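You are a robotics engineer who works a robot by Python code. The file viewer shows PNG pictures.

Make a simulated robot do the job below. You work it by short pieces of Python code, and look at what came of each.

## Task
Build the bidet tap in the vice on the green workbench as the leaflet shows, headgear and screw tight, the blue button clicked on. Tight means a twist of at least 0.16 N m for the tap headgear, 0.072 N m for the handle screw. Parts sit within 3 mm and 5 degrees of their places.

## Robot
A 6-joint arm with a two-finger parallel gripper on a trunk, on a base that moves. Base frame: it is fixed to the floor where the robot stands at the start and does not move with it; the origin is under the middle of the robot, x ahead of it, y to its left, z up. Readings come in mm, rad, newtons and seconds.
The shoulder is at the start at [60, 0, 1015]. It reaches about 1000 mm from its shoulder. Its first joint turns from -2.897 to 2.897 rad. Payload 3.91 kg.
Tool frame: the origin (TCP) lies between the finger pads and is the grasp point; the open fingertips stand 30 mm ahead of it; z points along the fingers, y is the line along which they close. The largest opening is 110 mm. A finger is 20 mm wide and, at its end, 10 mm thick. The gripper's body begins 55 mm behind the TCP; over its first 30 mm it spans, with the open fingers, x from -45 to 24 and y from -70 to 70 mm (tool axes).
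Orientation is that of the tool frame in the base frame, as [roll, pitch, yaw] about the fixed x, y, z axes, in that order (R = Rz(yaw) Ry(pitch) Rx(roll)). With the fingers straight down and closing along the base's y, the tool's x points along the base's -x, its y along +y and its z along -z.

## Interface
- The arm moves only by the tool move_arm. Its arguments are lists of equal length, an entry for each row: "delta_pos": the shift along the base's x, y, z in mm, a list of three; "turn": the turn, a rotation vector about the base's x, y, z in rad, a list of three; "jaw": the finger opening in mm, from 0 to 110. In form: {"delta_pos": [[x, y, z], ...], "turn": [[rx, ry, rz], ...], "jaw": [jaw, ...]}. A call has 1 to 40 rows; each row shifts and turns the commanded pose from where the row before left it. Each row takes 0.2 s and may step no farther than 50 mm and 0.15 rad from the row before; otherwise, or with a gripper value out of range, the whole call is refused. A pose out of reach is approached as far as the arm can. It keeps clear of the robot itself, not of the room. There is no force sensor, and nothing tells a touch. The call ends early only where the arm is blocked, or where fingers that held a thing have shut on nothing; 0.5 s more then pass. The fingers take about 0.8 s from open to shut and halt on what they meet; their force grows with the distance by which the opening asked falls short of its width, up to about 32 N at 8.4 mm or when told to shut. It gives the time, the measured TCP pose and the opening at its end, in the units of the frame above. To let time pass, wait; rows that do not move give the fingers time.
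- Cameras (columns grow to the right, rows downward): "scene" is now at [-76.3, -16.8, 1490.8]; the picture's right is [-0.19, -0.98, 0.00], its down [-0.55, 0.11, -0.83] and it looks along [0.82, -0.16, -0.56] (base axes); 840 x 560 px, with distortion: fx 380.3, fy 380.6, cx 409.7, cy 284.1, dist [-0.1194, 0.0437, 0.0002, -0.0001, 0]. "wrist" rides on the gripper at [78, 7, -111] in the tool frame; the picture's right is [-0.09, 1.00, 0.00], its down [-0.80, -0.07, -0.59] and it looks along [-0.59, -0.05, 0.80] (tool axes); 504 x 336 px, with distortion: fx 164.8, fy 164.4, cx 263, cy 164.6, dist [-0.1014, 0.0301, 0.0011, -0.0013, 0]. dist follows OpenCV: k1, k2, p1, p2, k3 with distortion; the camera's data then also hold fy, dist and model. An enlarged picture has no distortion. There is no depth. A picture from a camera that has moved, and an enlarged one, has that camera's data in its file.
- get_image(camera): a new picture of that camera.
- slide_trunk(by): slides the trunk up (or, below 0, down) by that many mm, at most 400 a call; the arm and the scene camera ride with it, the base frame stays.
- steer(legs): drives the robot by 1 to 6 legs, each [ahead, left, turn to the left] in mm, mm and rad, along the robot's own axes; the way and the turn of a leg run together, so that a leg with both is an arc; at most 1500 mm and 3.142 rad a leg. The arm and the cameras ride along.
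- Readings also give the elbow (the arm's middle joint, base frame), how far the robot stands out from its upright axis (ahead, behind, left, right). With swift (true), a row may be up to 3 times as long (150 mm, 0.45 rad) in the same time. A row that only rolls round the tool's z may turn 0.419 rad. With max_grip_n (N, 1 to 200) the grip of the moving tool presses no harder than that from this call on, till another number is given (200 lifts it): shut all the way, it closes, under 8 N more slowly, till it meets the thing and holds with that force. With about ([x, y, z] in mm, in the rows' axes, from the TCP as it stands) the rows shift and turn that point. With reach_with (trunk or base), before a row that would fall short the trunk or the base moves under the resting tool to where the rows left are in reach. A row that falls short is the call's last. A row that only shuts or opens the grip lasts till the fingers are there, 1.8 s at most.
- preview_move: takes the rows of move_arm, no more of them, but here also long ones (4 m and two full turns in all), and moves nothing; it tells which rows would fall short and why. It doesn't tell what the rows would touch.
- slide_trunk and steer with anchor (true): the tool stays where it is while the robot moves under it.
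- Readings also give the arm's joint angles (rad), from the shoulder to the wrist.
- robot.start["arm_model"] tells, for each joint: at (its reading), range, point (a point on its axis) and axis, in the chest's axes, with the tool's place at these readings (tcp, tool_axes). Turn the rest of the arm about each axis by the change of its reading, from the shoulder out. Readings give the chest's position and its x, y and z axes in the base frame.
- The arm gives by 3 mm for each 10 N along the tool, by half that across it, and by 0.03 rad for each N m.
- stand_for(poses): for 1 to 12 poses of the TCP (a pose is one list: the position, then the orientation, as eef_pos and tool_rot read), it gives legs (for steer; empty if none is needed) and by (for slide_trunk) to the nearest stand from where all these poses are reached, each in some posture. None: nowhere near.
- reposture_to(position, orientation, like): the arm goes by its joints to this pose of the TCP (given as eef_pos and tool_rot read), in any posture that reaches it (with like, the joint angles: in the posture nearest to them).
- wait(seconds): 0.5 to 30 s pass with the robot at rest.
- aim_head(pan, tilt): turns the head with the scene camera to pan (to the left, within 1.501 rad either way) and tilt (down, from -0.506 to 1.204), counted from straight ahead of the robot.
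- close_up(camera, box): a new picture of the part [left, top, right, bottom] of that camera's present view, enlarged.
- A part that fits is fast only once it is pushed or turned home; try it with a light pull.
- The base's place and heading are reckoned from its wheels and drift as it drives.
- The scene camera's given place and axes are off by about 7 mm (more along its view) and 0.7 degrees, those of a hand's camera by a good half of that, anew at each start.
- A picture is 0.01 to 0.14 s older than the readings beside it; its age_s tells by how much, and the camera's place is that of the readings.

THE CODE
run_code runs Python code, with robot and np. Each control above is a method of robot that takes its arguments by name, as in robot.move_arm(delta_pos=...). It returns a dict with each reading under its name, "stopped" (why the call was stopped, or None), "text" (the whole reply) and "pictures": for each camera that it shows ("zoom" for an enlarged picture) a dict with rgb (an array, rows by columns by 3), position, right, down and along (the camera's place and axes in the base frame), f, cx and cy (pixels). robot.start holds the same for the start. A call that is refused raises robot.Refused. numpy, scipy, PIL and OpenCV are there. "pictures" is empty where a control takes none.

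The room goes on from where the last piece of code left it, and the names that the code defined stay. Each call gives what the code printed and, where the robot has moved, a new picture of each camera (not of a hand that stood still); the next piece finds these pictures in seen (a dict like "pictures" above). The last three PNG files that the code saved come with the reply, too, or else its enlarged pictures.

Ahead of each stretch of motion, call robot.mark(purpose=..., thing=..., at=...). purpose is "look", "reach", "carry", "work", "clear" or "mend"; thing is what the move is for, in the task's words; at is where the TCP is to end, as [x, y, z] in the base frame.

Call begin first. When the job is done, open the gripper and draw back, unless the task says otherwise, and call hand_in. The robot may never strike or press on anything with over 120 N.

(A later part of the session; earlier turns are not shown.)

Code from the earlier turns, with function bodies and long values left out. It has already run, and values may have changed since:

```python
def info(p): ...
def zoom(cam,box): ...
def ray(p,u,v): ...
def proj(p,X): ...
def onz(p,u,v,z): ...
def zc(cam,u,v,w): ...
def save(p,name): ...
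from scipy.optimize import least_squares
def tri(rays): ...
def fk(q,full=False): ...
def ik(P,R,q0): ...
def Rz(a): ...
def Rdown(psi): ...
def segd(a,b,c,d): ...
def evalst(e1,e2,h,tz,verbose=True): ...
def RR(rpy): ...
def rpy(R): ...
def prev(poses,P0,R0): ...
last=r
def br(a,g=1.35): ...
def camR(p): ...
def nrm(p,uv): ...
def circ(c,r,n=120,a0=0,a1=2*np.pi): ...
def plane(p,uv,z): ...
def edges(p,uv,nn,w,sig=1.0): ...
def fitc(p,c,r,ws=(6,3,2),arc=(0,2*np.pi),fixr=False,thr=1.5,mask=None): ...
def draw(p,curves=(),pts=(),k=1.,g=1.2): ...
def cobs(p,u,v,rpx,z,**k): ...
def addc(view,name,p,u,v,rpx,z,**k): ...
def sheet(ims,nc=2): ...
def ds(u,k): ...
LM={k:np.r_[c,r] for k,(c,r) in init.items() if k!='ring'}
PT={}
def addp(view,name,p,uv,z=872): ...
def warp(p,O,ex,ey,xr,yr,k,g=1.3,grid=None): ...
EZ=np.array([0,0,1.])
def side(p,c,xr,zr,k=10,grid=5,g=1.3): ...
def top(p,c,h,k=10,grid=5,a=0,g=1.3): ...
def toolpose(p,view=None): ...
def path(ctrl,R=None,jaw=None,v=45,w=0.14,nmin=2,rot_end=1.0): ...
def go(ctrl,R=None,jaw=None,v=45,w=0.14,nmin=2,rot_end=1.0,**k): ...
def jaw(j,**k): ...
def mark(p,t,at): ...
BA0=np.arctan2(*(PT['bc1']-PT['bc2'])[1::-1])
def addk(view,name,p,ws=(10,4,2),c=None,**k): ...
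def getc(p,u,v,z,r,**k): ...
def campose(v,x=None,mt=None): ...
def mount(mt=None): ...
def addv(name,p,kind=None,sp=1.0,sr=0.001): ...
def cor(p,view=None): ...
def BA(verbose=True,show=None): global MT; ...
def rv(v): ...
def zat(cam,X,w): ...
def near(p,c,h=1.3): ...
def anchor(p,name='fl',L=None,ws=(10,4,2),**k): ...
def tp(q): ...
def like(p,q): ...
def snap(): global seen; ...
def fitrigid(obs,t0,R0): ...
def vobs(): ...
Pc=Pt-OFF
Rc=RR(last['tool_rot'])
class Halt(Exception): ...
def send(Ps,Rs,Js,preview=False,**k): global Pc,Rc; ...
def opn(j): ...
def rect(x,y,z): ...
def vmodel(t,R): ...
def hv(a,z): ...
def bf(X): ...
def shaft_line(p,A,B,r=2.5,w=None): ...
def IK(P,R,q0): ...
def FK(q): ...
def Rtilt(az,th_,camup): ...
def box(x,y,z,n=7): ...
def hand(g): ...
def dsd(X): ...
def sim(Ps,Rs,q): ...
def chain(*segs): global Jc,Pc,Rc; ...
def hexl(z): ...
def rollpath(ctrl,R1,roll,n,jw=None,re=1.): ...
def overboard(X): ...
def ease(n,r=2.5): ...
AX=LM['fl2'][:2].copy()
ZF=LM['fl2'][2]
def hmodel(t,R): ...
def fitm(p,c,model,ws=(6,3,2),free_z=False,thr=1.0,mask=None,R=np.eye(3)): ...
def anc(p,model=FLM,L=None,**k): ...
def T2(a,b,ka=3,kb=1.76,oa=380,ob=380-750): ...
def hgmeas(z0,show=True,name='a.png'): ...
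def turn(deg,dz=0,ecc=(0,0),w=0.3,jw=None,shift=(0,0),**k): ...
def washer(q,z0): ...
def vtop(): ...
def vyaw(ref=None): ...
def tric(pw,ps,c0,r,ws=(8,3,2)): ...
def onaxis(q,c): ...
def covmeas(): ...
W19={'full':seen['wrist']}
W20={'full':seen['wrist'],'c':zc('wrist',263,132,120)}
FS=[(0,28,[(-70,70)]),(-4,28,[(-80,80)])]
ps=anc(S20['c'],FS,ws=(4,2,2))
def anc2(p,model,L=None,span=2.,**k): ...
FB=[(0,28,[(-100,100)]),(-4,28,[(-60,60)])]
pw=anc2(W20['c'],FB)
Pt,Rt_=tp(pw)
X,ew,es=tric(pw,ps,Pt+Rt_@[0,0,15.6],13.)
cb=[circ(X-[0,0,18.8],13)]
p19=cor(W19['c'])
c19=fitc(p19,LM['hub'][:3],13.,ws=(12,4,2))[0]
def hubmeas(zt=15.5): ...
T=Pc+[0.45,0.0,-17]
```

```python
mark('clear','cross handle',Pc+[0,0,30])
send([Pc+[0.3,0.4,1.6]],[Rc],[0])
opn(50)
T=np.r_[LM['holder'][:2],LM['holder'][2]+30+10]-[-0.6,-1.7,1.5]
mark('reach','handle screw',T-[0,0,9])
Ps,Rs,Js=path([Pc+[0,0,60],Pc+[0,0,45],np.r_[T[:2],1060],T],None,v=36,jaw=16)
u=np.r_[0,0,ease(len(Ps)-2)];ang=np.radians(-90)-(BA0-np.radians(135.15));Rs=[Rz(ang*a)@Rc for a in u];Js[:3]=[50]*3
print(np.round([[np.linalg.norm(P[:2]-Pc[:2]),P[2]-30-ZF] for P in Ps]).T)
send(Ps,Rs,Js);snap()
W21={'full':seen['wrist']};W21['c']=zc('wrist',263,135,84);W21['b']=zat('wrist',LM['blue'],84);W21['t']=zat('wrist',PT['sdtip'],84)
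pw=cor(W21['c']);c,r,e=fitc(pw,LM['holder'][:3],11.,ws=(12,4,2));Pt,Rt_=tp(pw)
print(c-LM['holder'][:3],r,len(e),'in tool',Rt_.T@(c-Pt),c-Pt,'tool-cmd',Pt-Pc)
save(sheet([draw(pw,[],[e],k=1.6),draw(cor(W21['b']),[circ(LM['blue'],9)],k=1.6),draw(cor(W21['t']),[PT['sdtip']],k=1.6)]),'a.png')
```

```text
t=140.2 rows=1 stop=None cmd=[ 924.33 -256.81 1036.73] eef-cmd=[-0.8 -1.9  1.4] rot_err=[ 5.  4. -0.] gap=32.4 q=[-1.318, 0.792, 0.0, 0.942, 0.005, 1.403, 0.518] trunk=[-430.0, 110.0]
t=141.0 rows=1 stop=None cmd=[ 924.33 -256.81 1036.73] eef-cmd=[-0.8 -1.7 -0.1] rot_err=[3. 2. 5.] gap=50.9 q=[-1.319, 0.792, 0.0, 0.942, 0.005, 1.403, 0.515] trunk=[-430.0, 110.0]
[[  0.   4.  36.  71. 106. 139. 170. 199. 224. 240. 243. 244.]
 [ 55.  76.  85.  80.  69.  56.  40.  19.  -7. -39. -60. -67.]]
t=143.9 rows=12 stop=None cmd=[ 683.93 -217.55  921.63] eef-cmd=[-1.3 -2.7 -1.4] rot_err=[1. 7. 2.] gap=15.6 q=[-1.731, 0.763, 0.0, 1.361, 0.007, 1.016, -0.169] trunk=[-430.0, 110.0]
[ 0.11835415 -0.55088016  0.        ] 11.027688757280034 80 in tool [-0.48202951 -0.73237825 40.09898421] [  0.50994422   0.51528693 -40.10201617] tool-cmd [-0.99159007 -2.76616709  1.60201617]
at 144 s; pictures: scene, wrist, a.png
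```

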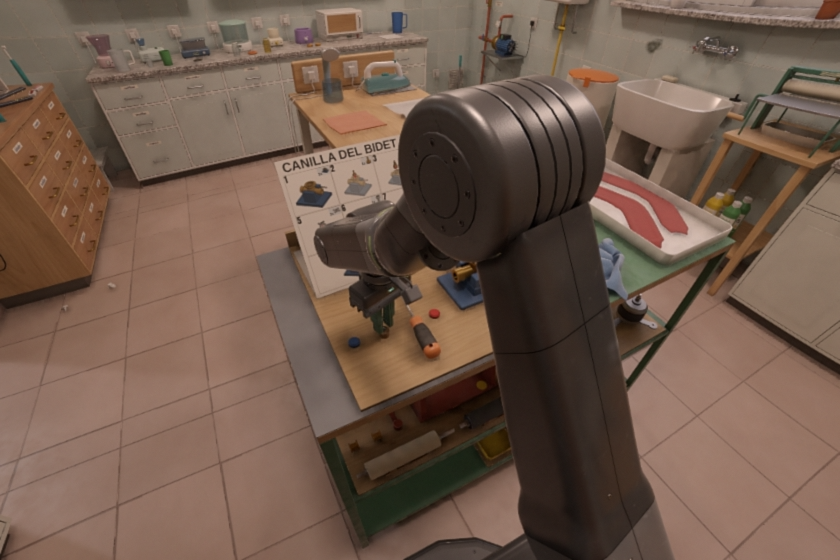

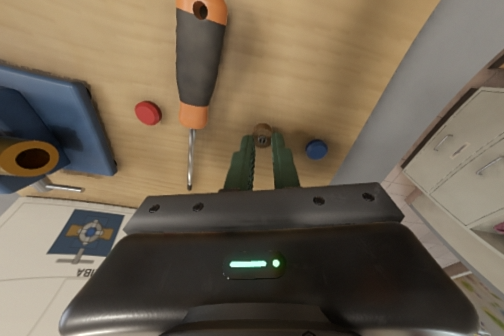

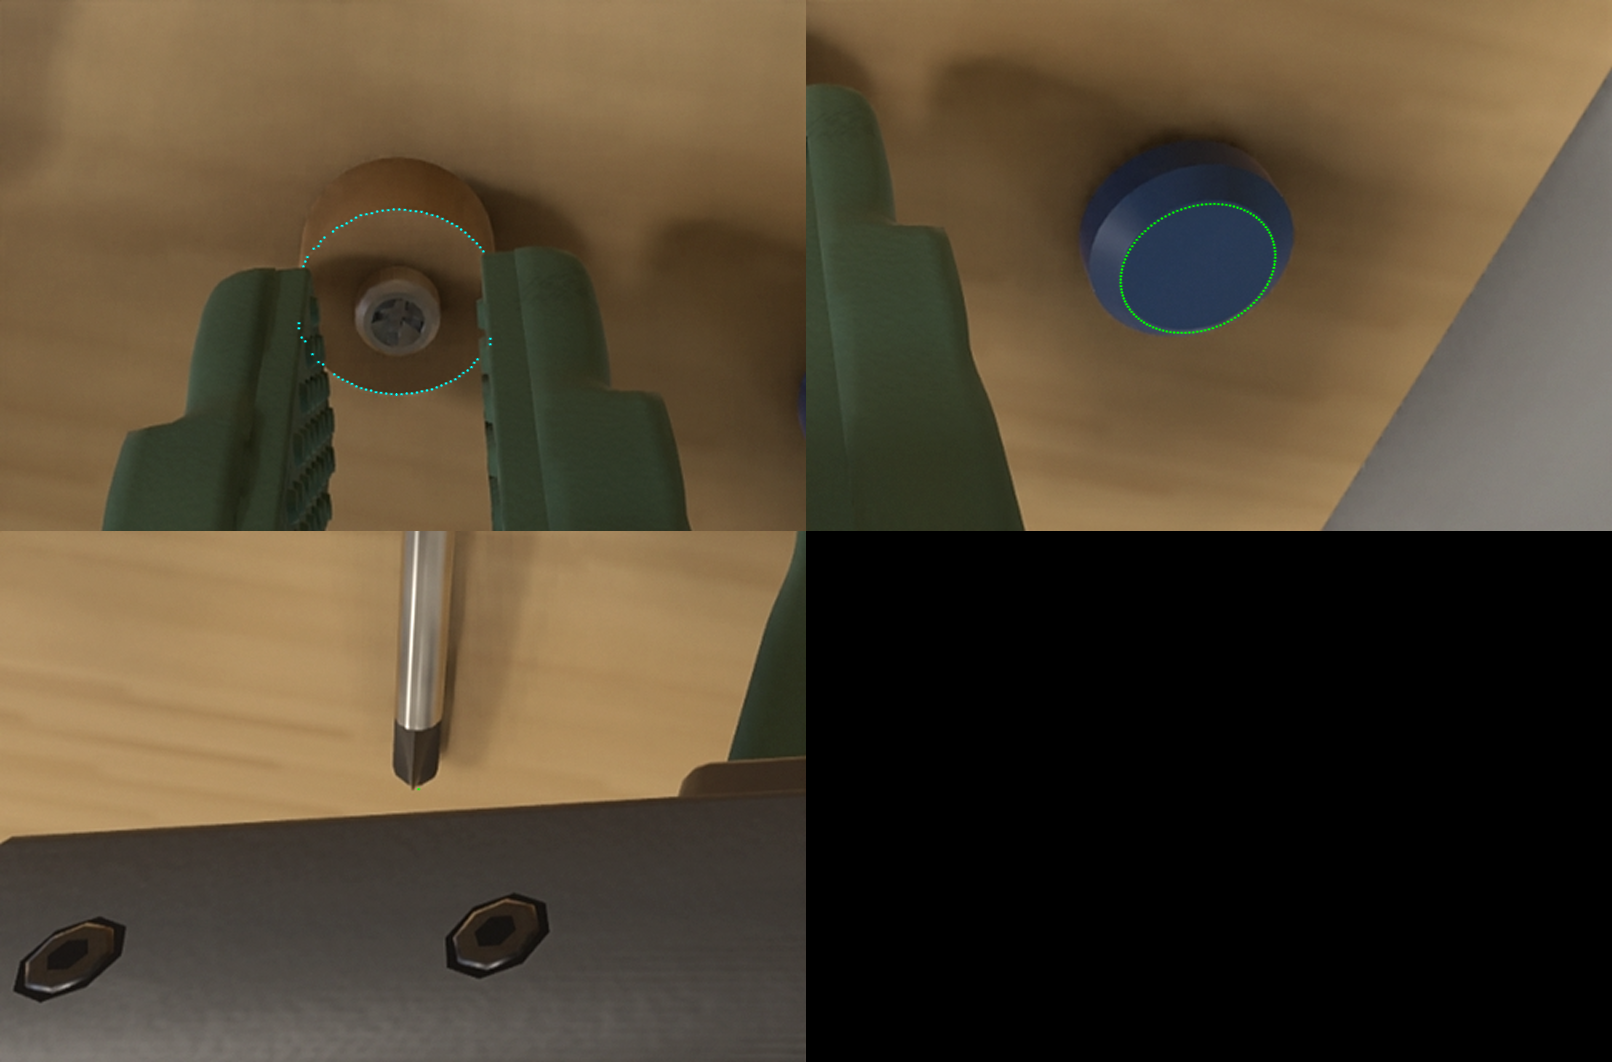

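```python
def pnp(full,circs,pts=()):
    q=cor(full);t0,R0=q['position'],camR(q);E=[]
    for p,L in circs:
        c,r,e=fitc(cor(p),L[:3],L[3],ws=(8,3,2),thr=.8);E.append((L,nrm(p,e)));print('  ',(c-L[:3]).round(2),round(r,2),len(e))
    def f(x):
        t,R=t0+x[:3],rv(x[3:])@R0;res=[x[:3]/1.,x[3:]/.0007]
        for L,N in E:
            D=N@R.T;Q=t+D*((L[2]-t[2])/D[:,2])[:,None];res.append((np.linalg.norm(Q[:,:2]-L[:2],axis=1)-L[3])/.06*np.sqrt(4/len(N)))
        for p,X,uv in pts:
            c=R.T@(X-t);res.append((c[:2]-nrm(p,uv)[0,:2]*c[2])/.25)
        return np.concatenate(res)
    s=least_squares(f,np.zeros(6),x_scale='jac');print('pnp',s.x[:3].round(2),(s.x[3:]*1e3).round(1),np.sqrt(np.diag(np.linalg.inv(s.jac.T@s.jac)))[:3].round(2))
    R=rv(s.x[3:])@R0;q.update(position=t0+s.x[:3],right=R[:,0],down=R[:,1],along=R[:,2]);return q
q21=pnp(W21['full'],[(W21['c'],LM['holder']),(W21['b'],LM['blue'])],[(W21['t'],PT['sdtip'],ds((413.5,788-531),1.6))])
W21['sd']=zoom('wrist',[50,0,350,200]);W21['sd1']=zoom('wrist',[130,0,280,100]);W21['sd2']=zoom('wrist',[130,95,280,195])
Pt,Rt_=tp(q21);print('holder in tool',Rt_.T@(LM['holder'][:3]-Pt),'tool-cmd',Pt-Pc)
pw=like(W21['c'],q21);cs,e=fitm(pw,LM['holder'][:3],[(0,4.55,[(-80,80)]),(2.9,4.55,[(100,260)])],ws=(4,2,2));print('screw',cs-LM['holder'][:3],'in tool',Rt_.T@(cs-Pt),len(e))
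ps=cor(zc('scene',378,331,56));c,r,e2=fitc(ps,LM['blue'][:3],9.,ws=(3,2),thr=.5);print(c-LM['blue'][:3],r,len(e2))
tips=np.array([Pt+Rt_@[sx*9.5,sy*8.45,30] for sx in(-1,1) for sy in(-1,1)])
save(sheet([draw(pw,[],[e],k=4,g=2)[450:1100,650:1350],draw(ps,[tips,circ(LM['holder'],11)],k=2.2,g=2.2)[250:900,750:1450]]),'a.png')
```

```text
[ 0.12 -0.55  0.  ] 11.03 81
   [ 0.02 -0.46  0.  ] 9.02 110
pnp [-0.08  0.72 -0.34] [-0.1  0.1  0.3] [0.12 0.12 0.15]
holder in tool [-0.32194267 -0.73433655 39.75221686] tool-cmd [-1.10929511 -2.05232728  1.2554792 ]
screw [-0.01011954 -0.03408623  0.        ] in tool [-0.28785271 -0.72422963 39.75224789] 103
[-0.01463531  0.04782425  0.        ] 8.997728686380576 120
at 144 s; pictures: a.png
```

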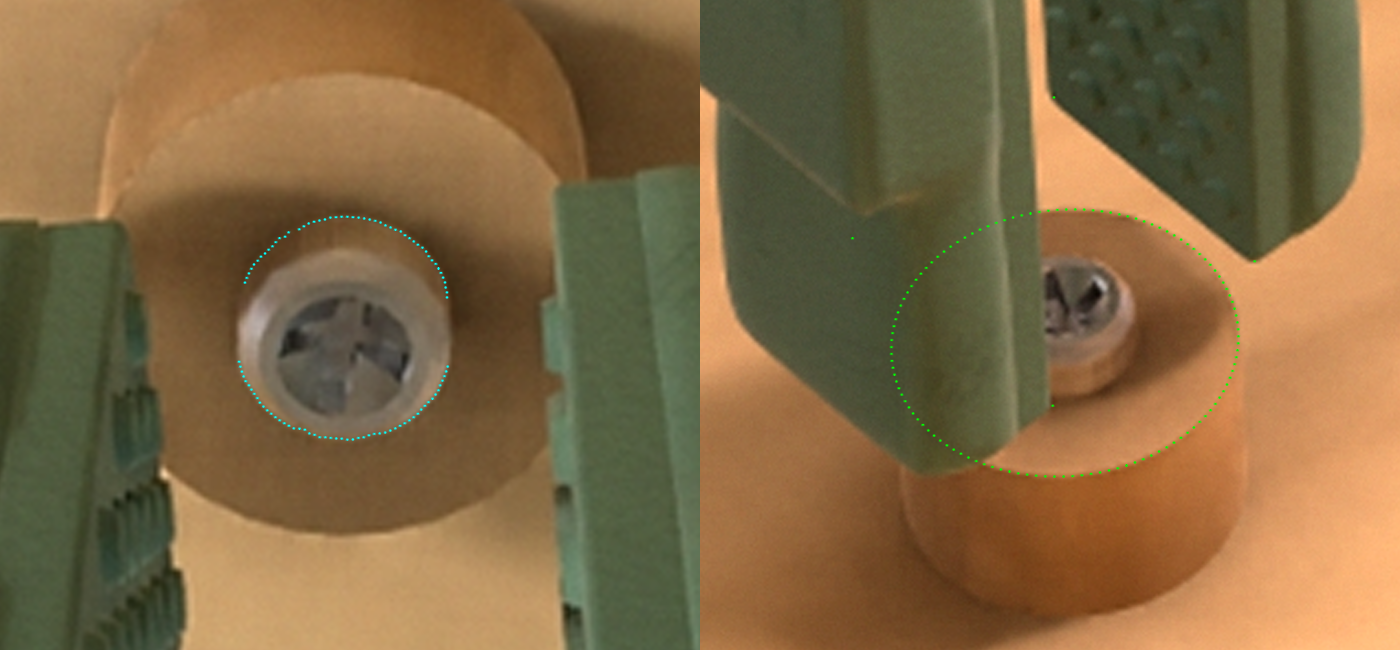

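```python
T=Pc+Rt_@[-0.3,-0.75,9.1];go([T],v=4);snap()
def holdmeas():
    W={'full':seen['wrist'],'c':zc('wrist',263,135,84),'b':zat('wrist',LM['blue'],84)}
    q=pnp(W['full'],[(W['b'],LM['blue'])]);pw=like(W['c'],q);Pt,Rt_=tp(q)
    cs,e=fitm(pw,LM['holder'][:3],[(0,4.55,[(-60,60)]),(2.9,4.55,[(120,240)])],ws=(4,2,2));print('screw',(cs-LM['holder'][:3]).round(2),'in tool',(Rt_.T@(cs-Pt)).round(2),len(e))
    ps=cor(zc('scene',378,331,56));g=last['finger_gap']/2+.65
    tips=np.array([Pt+Rt_@[sx*9.5,sy*g,30] for sx in(-1,1) for sy in(-1,1)])
    save(sheet([draw(pw,[circ(LM['holder'],11)],[e],k=4,g=2)[450:1100,650:1350],draw(ps,[tips,circ(LM['holder'],11)],k=2.2,g=2.2)[250:900,750:1450]]),'a.png')
holdmeas()
```

```text
t=145.4 rows=4 stop=None cmd=[ 684.63 -217.24  912.52] eef-cmd=[-0.  -2.1  1.8] rot_err=[-3.  7.  5.] gap=15.6 q=[-1.73, 0.777, 0.0, 1.365, 0.007, 1.002, -0.171] trunk=[-430.0, 110.0]
   [-0.03 -0.08  0.  ] 8.98 120
pnp [ 0.12 -0.09  0.24] [ 0.  0. -0.] [0.19 0.3  0.42]
screw [-0.02  0.01  0.  ] in tool [ 0.04  0.46 31.83] 73
at 145 s; pictures: scene, wrist, a.png
```

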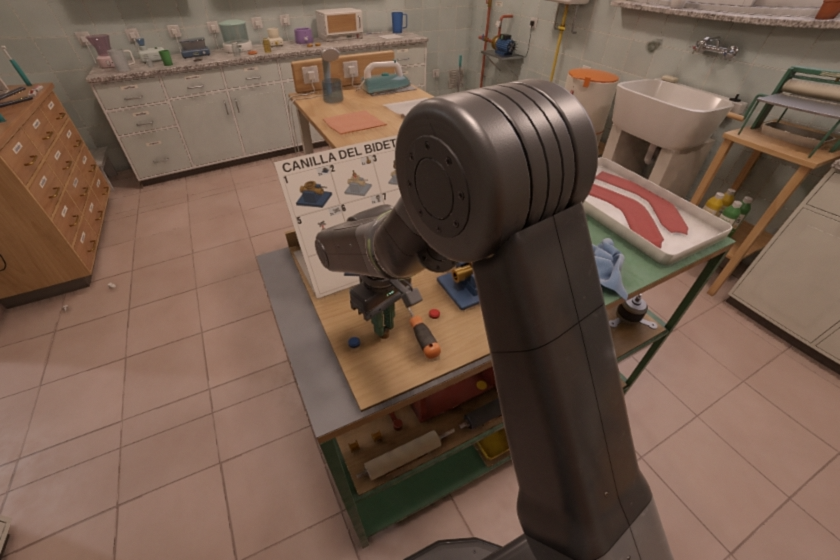

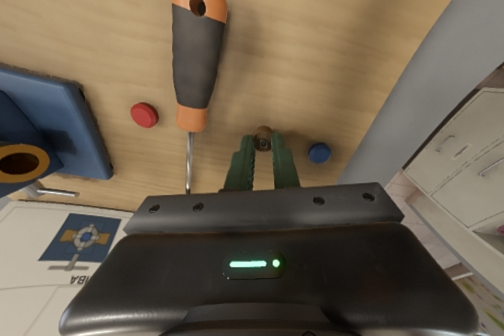

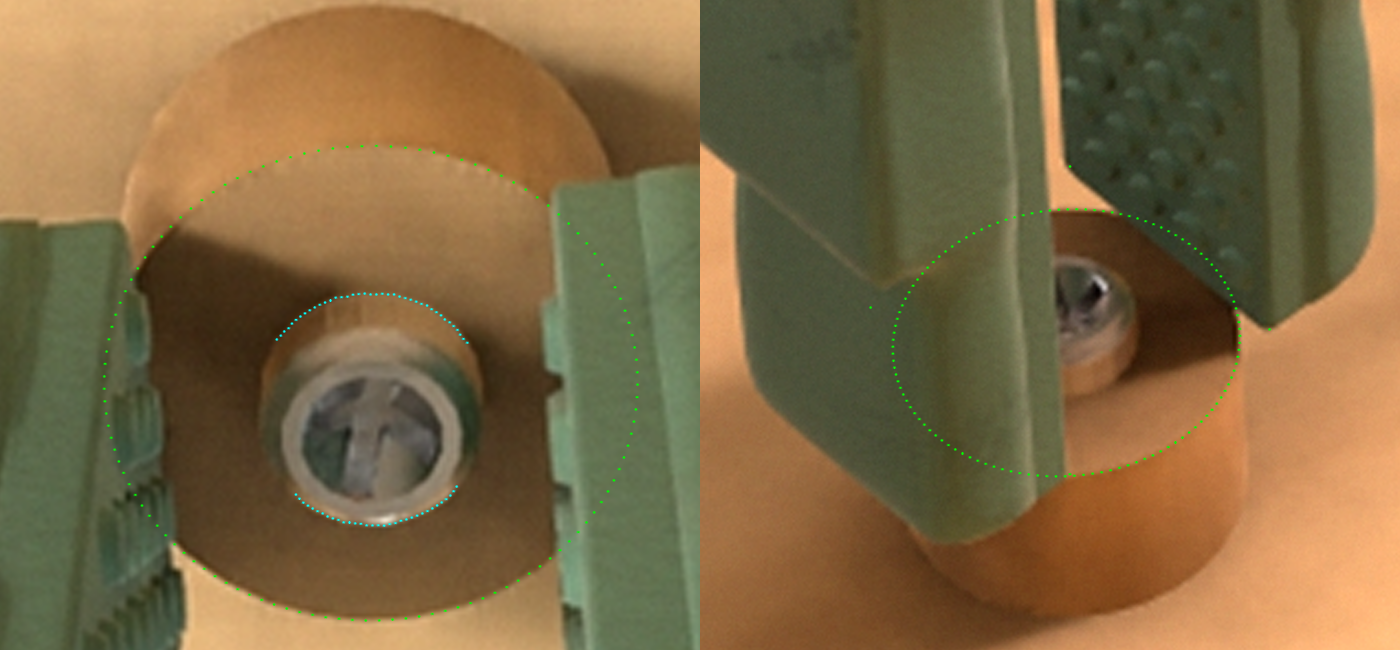

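```python
T=Pc+Rc@[0,0.35,0.9];send([T],[Rc],[16]);snap();holdmeas()
```

```text
t=146.0 rows=1 stop=None cmd=[ 684.28 -217.24  911.62] eef-cmd=[ 0.  -2.4  2.5] rot_err=[-1.  7.  5.] gap=15.6 q=[-1.73, 0.777, 0.0, 1.365, 0.005, 0.998, -0.171] trunk=[-430.0, 110.0]
   [ 0.83 -2.73  0.  ] 9.01 70
pnp [-0.56  2.26  0.73] [ 0.2  0.  -0. ] [0.23 0.35 0.54]
screw [ 0.09 -0.02  0.  ] in tool [ 0.05  0.53 31.48] 74
at 146 s; pictures: scene, wrist, a.png
```

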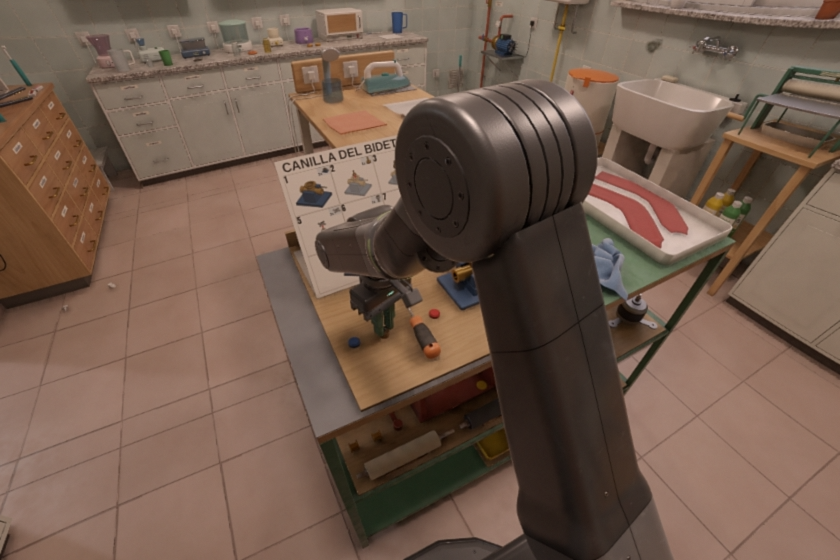

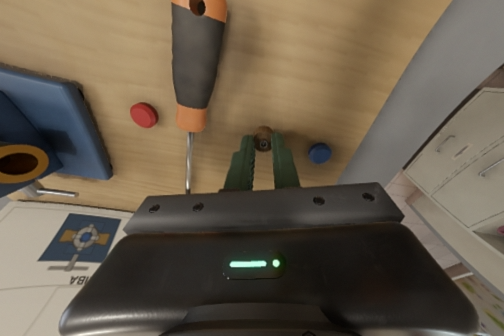

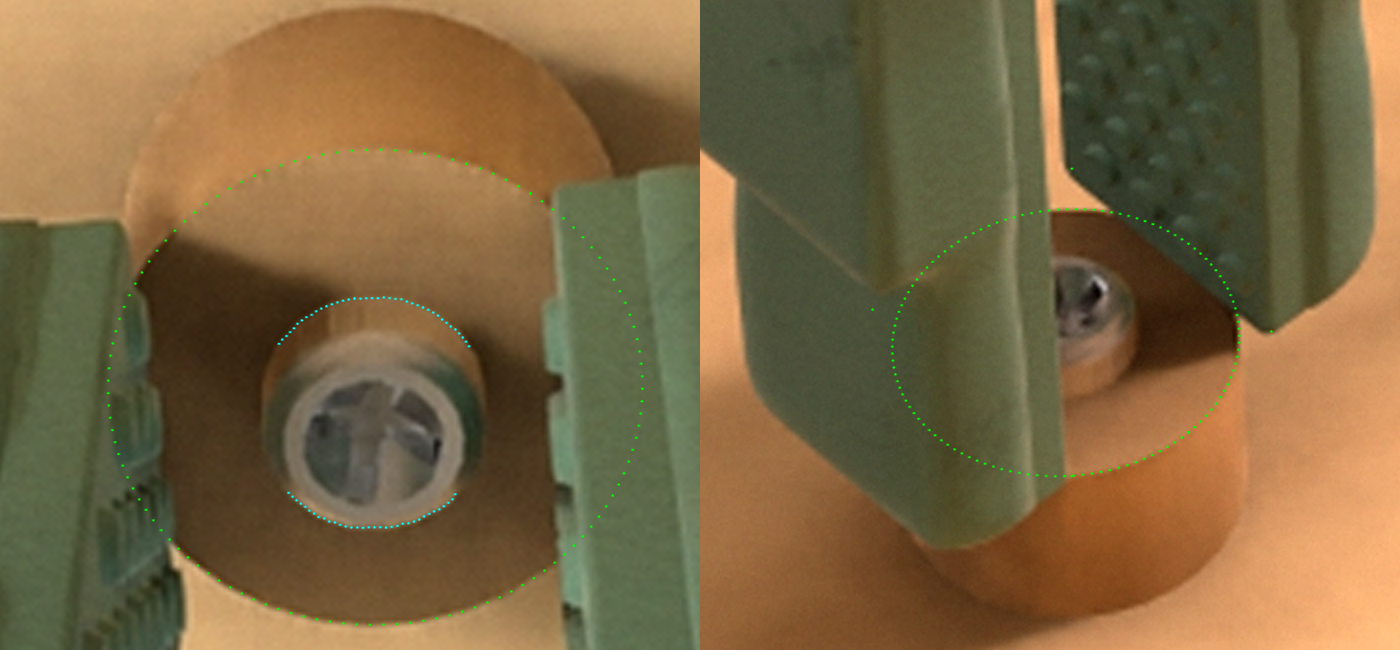

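```python
send([Pc+[0,0,1.6]],[Rc],[0],max_grip_n=14)
if last['finger_gap']>10: jaw(0)
if 6.5<last['finger_gap']<10:
    mark('carry','handle screw',np.r_[AX,ZF+100])
    go([Pc+[0,0,24]],v=6)
snap()
W22={'full':seen['wrist'],'c':zc('wrist',263,135,84)};S22={'c':zc('scene',380,326,56)}
save(sheet([draw(W22['c'],k=4,g=2)[300:1100,650:1350],draw(S22['c'],k=2.2,g=2.2)[200:1000,750:1450]]),'a.png')
```

```text
t=147.0 rows=1 stop=None cmd=[ 684.28 -217.24  913.22] eef-cmd=[ 0.3 -3.1 -0.2] rot_err=[-4.  5.  5.] gap=8.2 q=[-1.73, 0.777, 0.0, 1.365, 0.005, 1.004, -0.171] trunk=[-430.0, 110.0]
t=148.8 rows=7 stop=None cmd=[ 684.28 -217.24  937.22] eef-cmd=[ 0.1 -3.6  1.3] rot_err=[-4.  5.  5.] gap=8.0 q=[-1.731, 0.74, 0.0, 1.347, 0.003, 1.054, -0.169] trunk=[-430.0, 110.0]
at 149 s; pictures: scene, wrist, a.png
```

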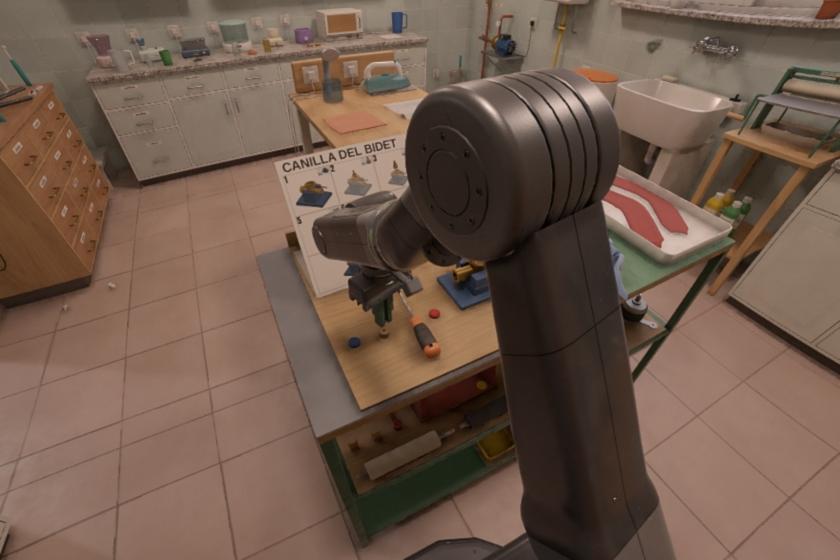

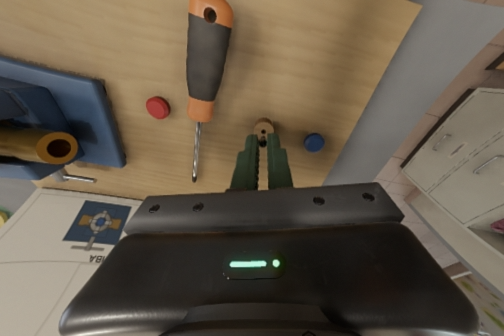

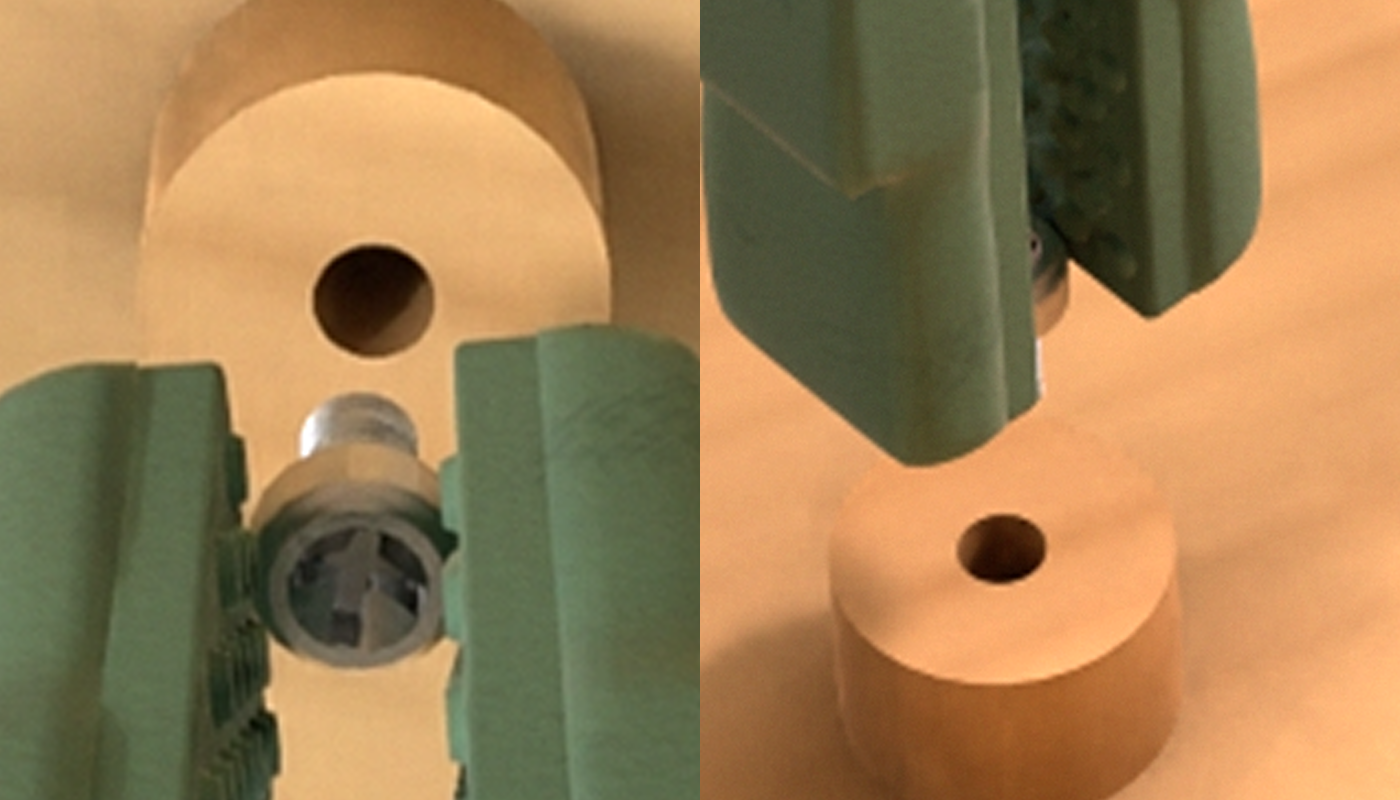

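```python
W22['sd']=zoom('wrist',[60,0,345,190]);W22['sd1']=zoom('wrist',[135,0,285,100]);W22['sd2']=zoom('wrist',[130,90,280,190]);W22['b']=zat('wrist',LM['blue'],84);W22['t']=zat('wrist',PT['sdtip'],84)
T=np.r_[AX,ZF+111.5]-[0.6,-1.3,0.7];mark('carry','handle screw',T-[0,0,10])
rows=path([np.r_[Pc[:2],1050],np.r_[Pc[:2]*.5+T[:2]*.5,1090],np.r_[T[:2],1115],T],Rdown(np.radians(40)),v=38,w=.148)
print(np.round([[np.linalg.norm(P[:2]-T[:2]),P[2]-42-ZF] for P in rows[0]]).T)
send(*rows);snap()
W23={'full':seen['wrist'],'c':zc('wrist',263,122,96)};S23={'c':zc('scene',481,242,84)}
pw=anc2(W23['c'],FB);ps=anc(S23['c'],FS,ws=(4,2,2))
X,ew,es=tric(pw,ps,np.r_[AX,ZF+65.3],13.);print('hub',X-np.r_[AX,ZF]);Pt,Rt_=tp(pw);print('tool-cmd',Pt-Pc,'tip est',Pt+42*Rt_[:,2]-X)
save(sheet([draw(pw,[],[pw['e'],ew],k=3,g=1.5)[:,380:1130],draw(ps,[],[ps['e'],es],g=1.7,k=3)[:996,890:1640]]),'a.png')
```

```text
[[243. 242. 237. 229. 217. 203. 187. 169. 150. 131. 111.  90.  70.  49.  27.   7.   0.   0.]
 [-59. -47. -26.  -7.  11.  27.  41.  52.  62.  71.  78.  84.  88.  90.  90.  83.  73.  69.]]
t=153.4 rows=18 stop=None cmd=[ 923.93 -256.81 1069.73] eef-cmd=[-1.  -2.5  1.4] rot_err=[-3. -2. -1.] gap=7.7 q=[-1.323, 0.77, 0.0, 0.89, -0.005, 1.482, -2.84] trunk=[-430.0, 110.0]
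anchor [(71, [2.13, 0.71]), (68, [2.14, 0.66]), (44, [1.2, 2.22]), (44, [1.22, -2.1]), (42, [0.14, -1.99])]
anchor [-0.38 -0.14  0.  ] 97
r 13.08 13.2 68 88 [0.01, 0.01]
hub [-0.67513445 -0.68178401 65.37474182]
tool-cmd [-0.22965881 -1.89511268  2.40789562] tip est [-0.12374139  0.00587564  5.8332428 ]
at 153 s; pictures: scene, wrist, a.png
```

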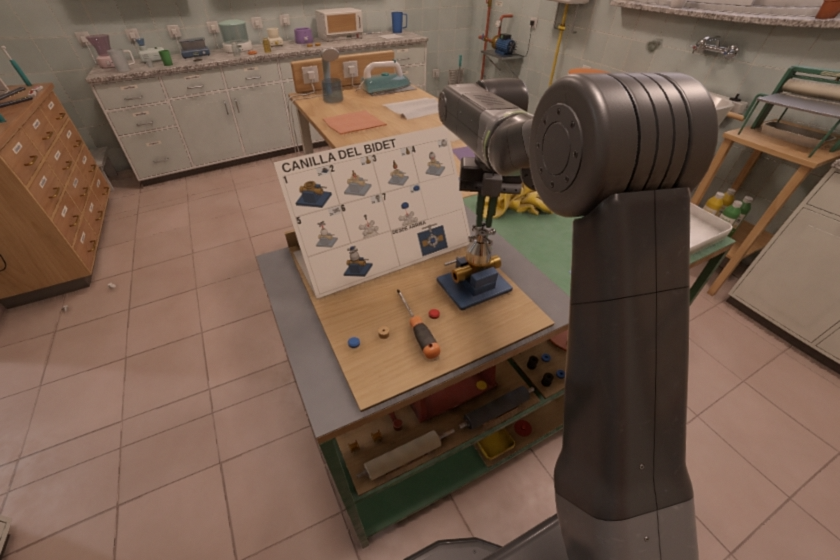

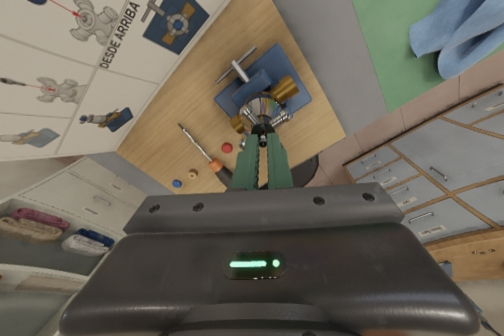

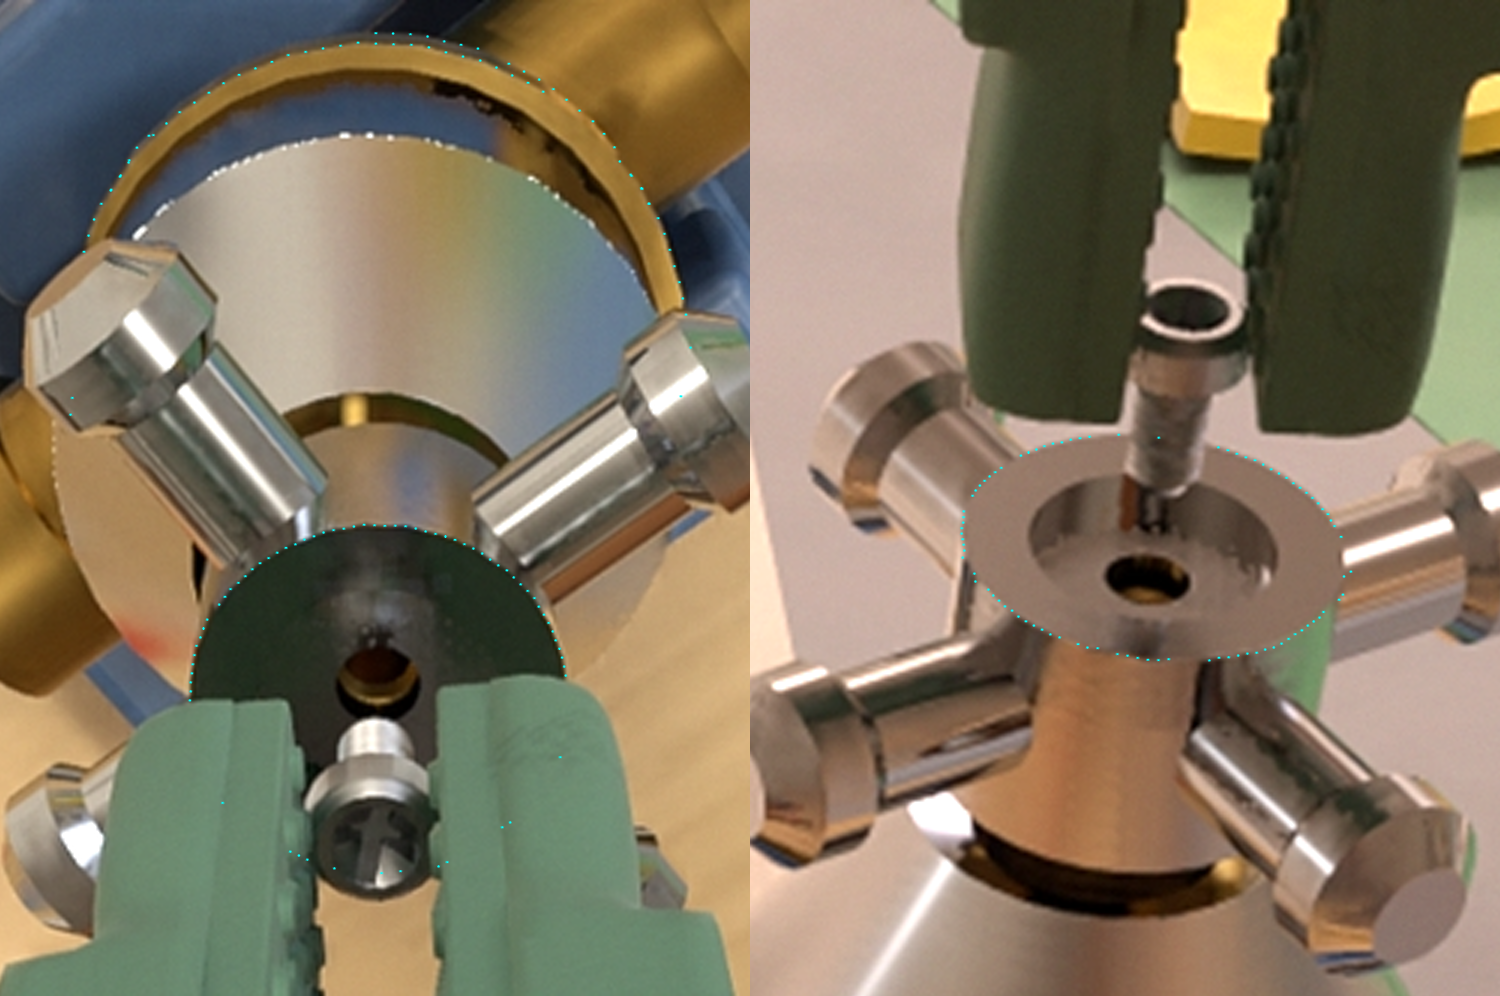

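```python
def fitaxis(views,c,d,model,ws=(4,2,2),thr=1.5,sd=.05):
    c=np.array(c,float);d=np.array(d,float)
    def Rd(d):
        d=d/np.linalg.norm(d);k=np.cross(EZ,d);return rv(k*np.arcsin(min(1,np.linalg.norm(k)))/max(np.linalg.norm(k),1e-12))
    for w in ws:
        obs=[];R=Rd(d)
        for vi,p in enumerate(views):
            a=np.arctan2(*(p['position']-c)[1::-1])
            for m in model:
                dz,r,a0,a1=m[:4]
                if len(m)>4 and m[4]!=vi: continue
                n=int((a1-a0)/6);a0,a1=a+np.radians(a0),a+np.radians(a1)
                uv=proj(p,c+circ([0,0,dz],r,n,a0,a1)@R.T);t=proj(p,c+circ([0,0,dz],r,n,a0+.01,a1+.01)@R.T)-uv
                nn=np.c_[t[:,1],-t[:,0]];nn/=np.linalg.norm(nn,axis=1)[:,None];e,g,ok=edges(p,uv,nn,w,.8);ok&=g>thr
                obs.append((vi,dz,r,e[ok],nrm(p,e[ok])@camR(p).T))
        def f(x):
            R=Rd(np.r_[x[3:],1]);res=[]
            for vi,dz,r,e,D in obs:
                oo=R.T@(views[vi]['position']-x[:3]);D=D@R;Q=oo+D*((dz-oo[2])/D[:,2])[:,None];res.append(np.linalg.norm(Q[:,:2],axis=1)-r)
            return np.concatenate(res+[x[3:]/sd*.05])
        s=least_squares(f,np.r_[c,d[:2]/d[2]],loss='cauchy',f_scale=.15,x_scale=[1,1,1,.05,.05]);c=s.x[:3];d=np.r_[s.x[3:],1];d/=np.linalg.norm(d)
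    cur=[c+circ([0,0,m[0]],m[1],40)@Rd(d).T for m in model]
    return c,d,cur,[[o[3] for o in obs if o[0]==i] for i in range(len(views))]
top_,res=tri([ray(pw,*ds((373+380,845),3)),ray(ps,*ds((1189-750+890,308),3))]);print(top_-np.r_[AX,ZF],res,Rt_.T@(top_-Pt))
SM=[(4,2.8,0,360),(0,4.55,-70,70),(-9.5,2.45,-80,80)]
c,d,cur,E=fitaxis([pw,ps],top_-[0,0,4],EZ,SM)
print('head base',c-np.r_[AX,ZF],'dir',d,'tip',c-10*d-np.r_[AX,ZF],'in tool',Rt_.T@(c-Pt))
def crop(p,X,cur,E,k,h=350,g=1.7):
    u,v=(proj(p,X)[0]*k).astype(int);im=np.pad(draw(p,cur,E,k=k,g=g),((h,h),(h,h),(0,0)));return im[v:v+2*h,u:u+2*h]
save(sheet([crop(pw,c-[0,0,6],cur,E[0],7),crop(ps,c-[0,0,6],cur,E[1],6)]),'a.png')
```

```text
[-0.8885427  -0.54195871 84.85219412] [0.08, 0.08] [ 0.00804127 -0.1337228  28.35549601]
head base [-1.05624948 -0.64778789 80.91698913] dir [0.00877609 0.00766776 0.99993209] tip [-1.14401038 -0.72446549 70.91766823] in tool [-0.18583968 -0.16787384 32.29077333]
at 153 s; pictures: a.png
```

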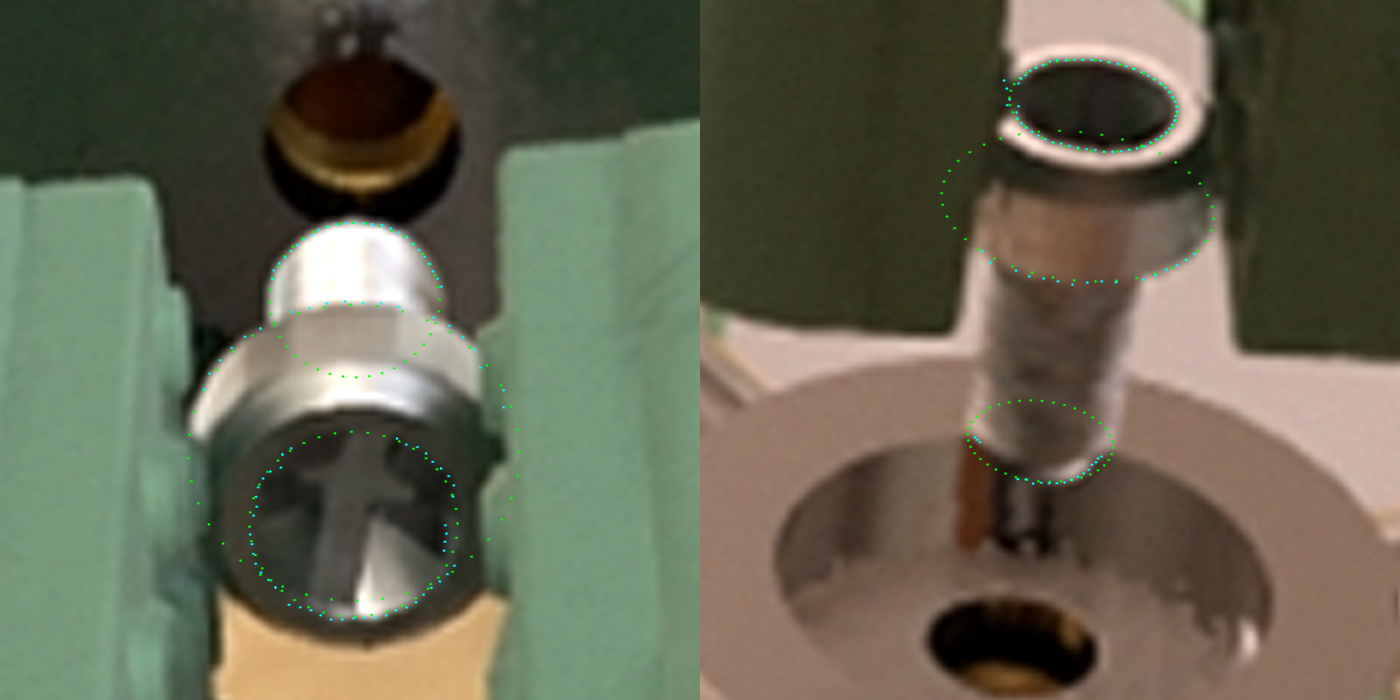

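```python
T=Pc+[0.7,0.3,-7];go([T],v=3);snap()
def scrmeas(zt=32.3,hub=True):
    global pw,ps,Pt,Rt_
    pw=anc2(zc('wrist',263,122,96),FB,span=3);ps=anc(zc('scene',481,242,84),FS,ws=(4,2,2));Pt,Rt_=tp(pw);o=np.r_[AX,ZF]
    if hub:
        X,ew,es=tric(pw,ps,o+[-.5,-.5,65.3],13.,ws=(4,2,2));print('hub',(X-o).round(2))
    best=None
    for dz in(-1,0,1):
        c0=Pt+Rt_@[-0.15,-0.15,zt];c0=c0+(c0-pw['position'])/140*dz
        c,d,cur,E=fitaxis([pw,ps],c0,EZ,SM,ws=(3,2,2));n=sum(len(e) for e in E[0]+E[1])
        if best is None or n>best[0]: best=(n,c,d,cur,E)
    n,c,d,cur,E=best
    print('head base',(c-o).round(2),'dir',d.round(3),'tip',(c-10*d-o).round(2),'in tool',(Rt_.T@(c-Pt)).round(2),'tool-cmd',(Pt-Pc).round(2))
    save(sheet([crop(pw,c-[0,0,4],cur,E[0],7),crop(ps,c-[0,0,4],cur,E[1],6)]),'a.png');return c,d
c,d=scrmeas()
```

```text
t=154.4 rows=4 stop=None cmd=[ 924.63 -256.51 1062.73] eef-cmd=[ 0.1 -2.2  1.3] rot_err=[-3. -2. -1.] gap=7.7 q=[-1.319, 0.777, 0.0, 0.899, -0.005, 1.466, -2.841] trunk=[-430.0, 110.0]
anchor [(78, [-0.63, -0.83]), (69, [-0.59, -0.85]), (63, [2.17, 0.64]), (53, [3.05, -1.0]), (53, [2.35, -0.05])]
anchor [-0.45 -0.07  0.  ] 97
r 12.79 13.02 56 71 [0.01, 0.01]
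hub [-0.48 -0.48 65.06]
head base [ 0.72 -0.56 73.28] dir [0.015 0.005 1.   ] tip [ 0.57 -0.61 63.28] in tool [ 0.26 -0.07 31.43] tool-cmd [ 0.39 -2.32  0.9 ]
at 154 s; pictures: scene, wrist, a.png
```

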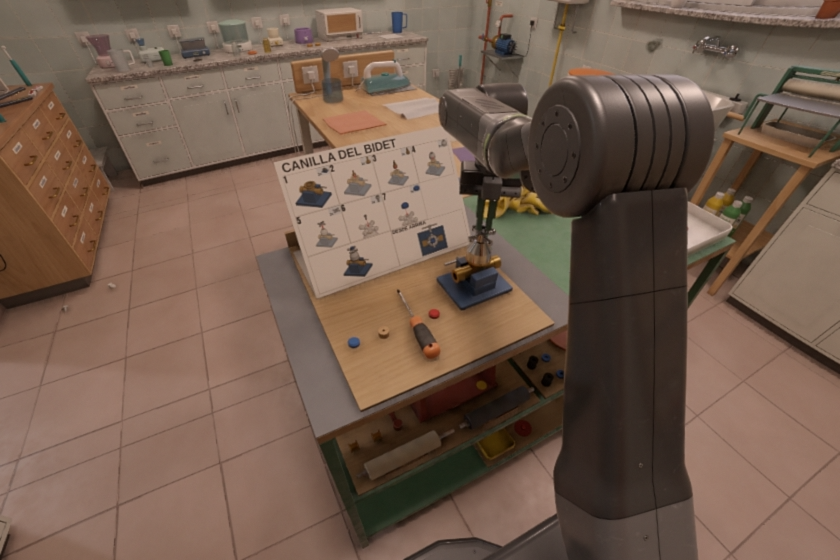

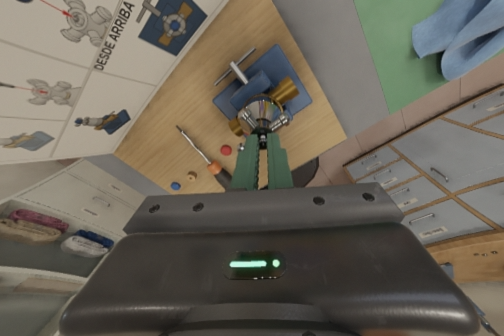

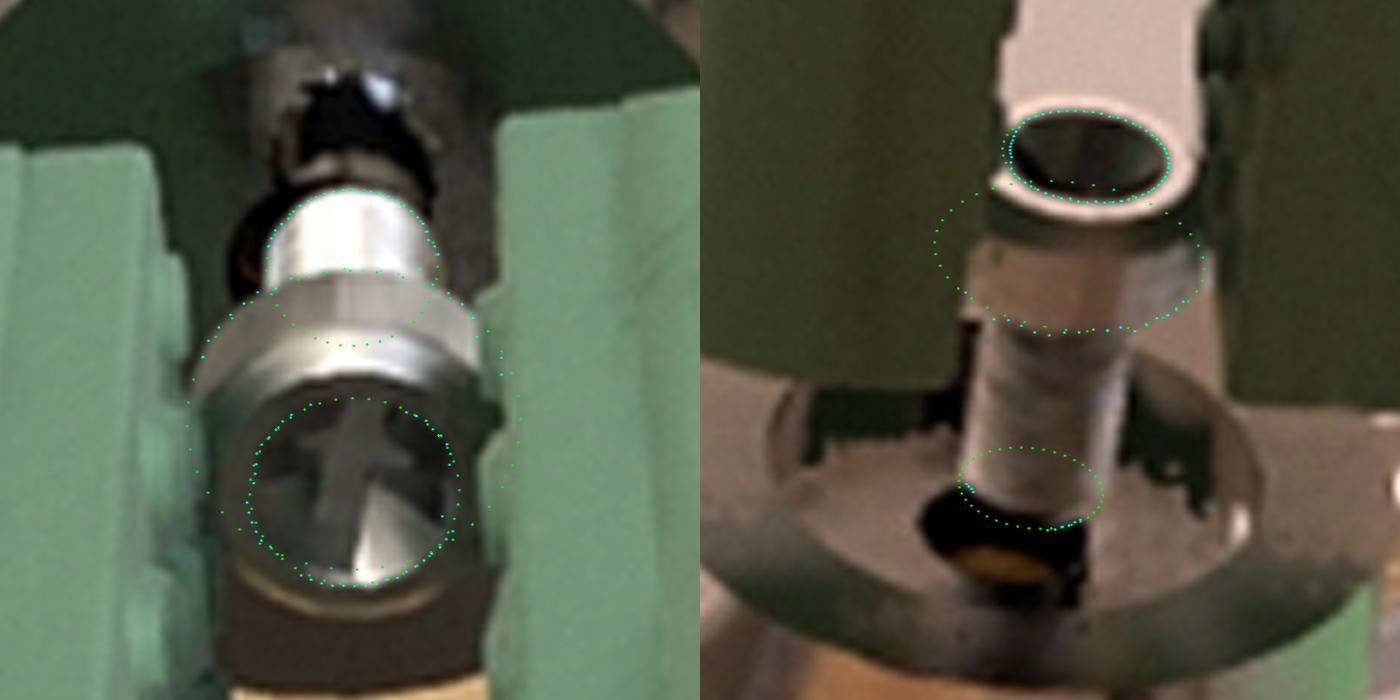

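```python
send([Pc+[-0.55,0.3,-0.3]],[Rc],[0]);snap();c,d=scrmeas(31.9)
```

```text
t=154.7 rows=1 stop=None cmd=[ 924.08 -256.21 1062.43] eef-cmd=[ 0.6 -2.5  1.6] rot_err=[-3. -2. -1.] gap=7.7 q=[-1.321, 0.777, 0.0, 0.899, -0.005, 1.466, -2.841] trunk=[-430.0, 110.0]
anchor [(75, [-0.53, -0.97]), (72, [-0.51, -0.97]), (53, [2.08, 0.7]), (53, [1.82, -1.82]), (52, [2.85, 0.12])]
anchor [-0.45 -0.14  0.  ] 97
r 12.79 13.03 57 72 [0.01, 0.01]
hub [-0.48 -0.51 65.09]
head base [ 0.79 -0.59 73.28] dir [0.014 0.004 1.   ] tip [ 0.65 -0.64 63.28] in tool [ 0.21 -0.08 31.51] tool-cmd [ 1.04 -2.63  1.29]
at 155 s; pictures: scene, wrist, a.png
```

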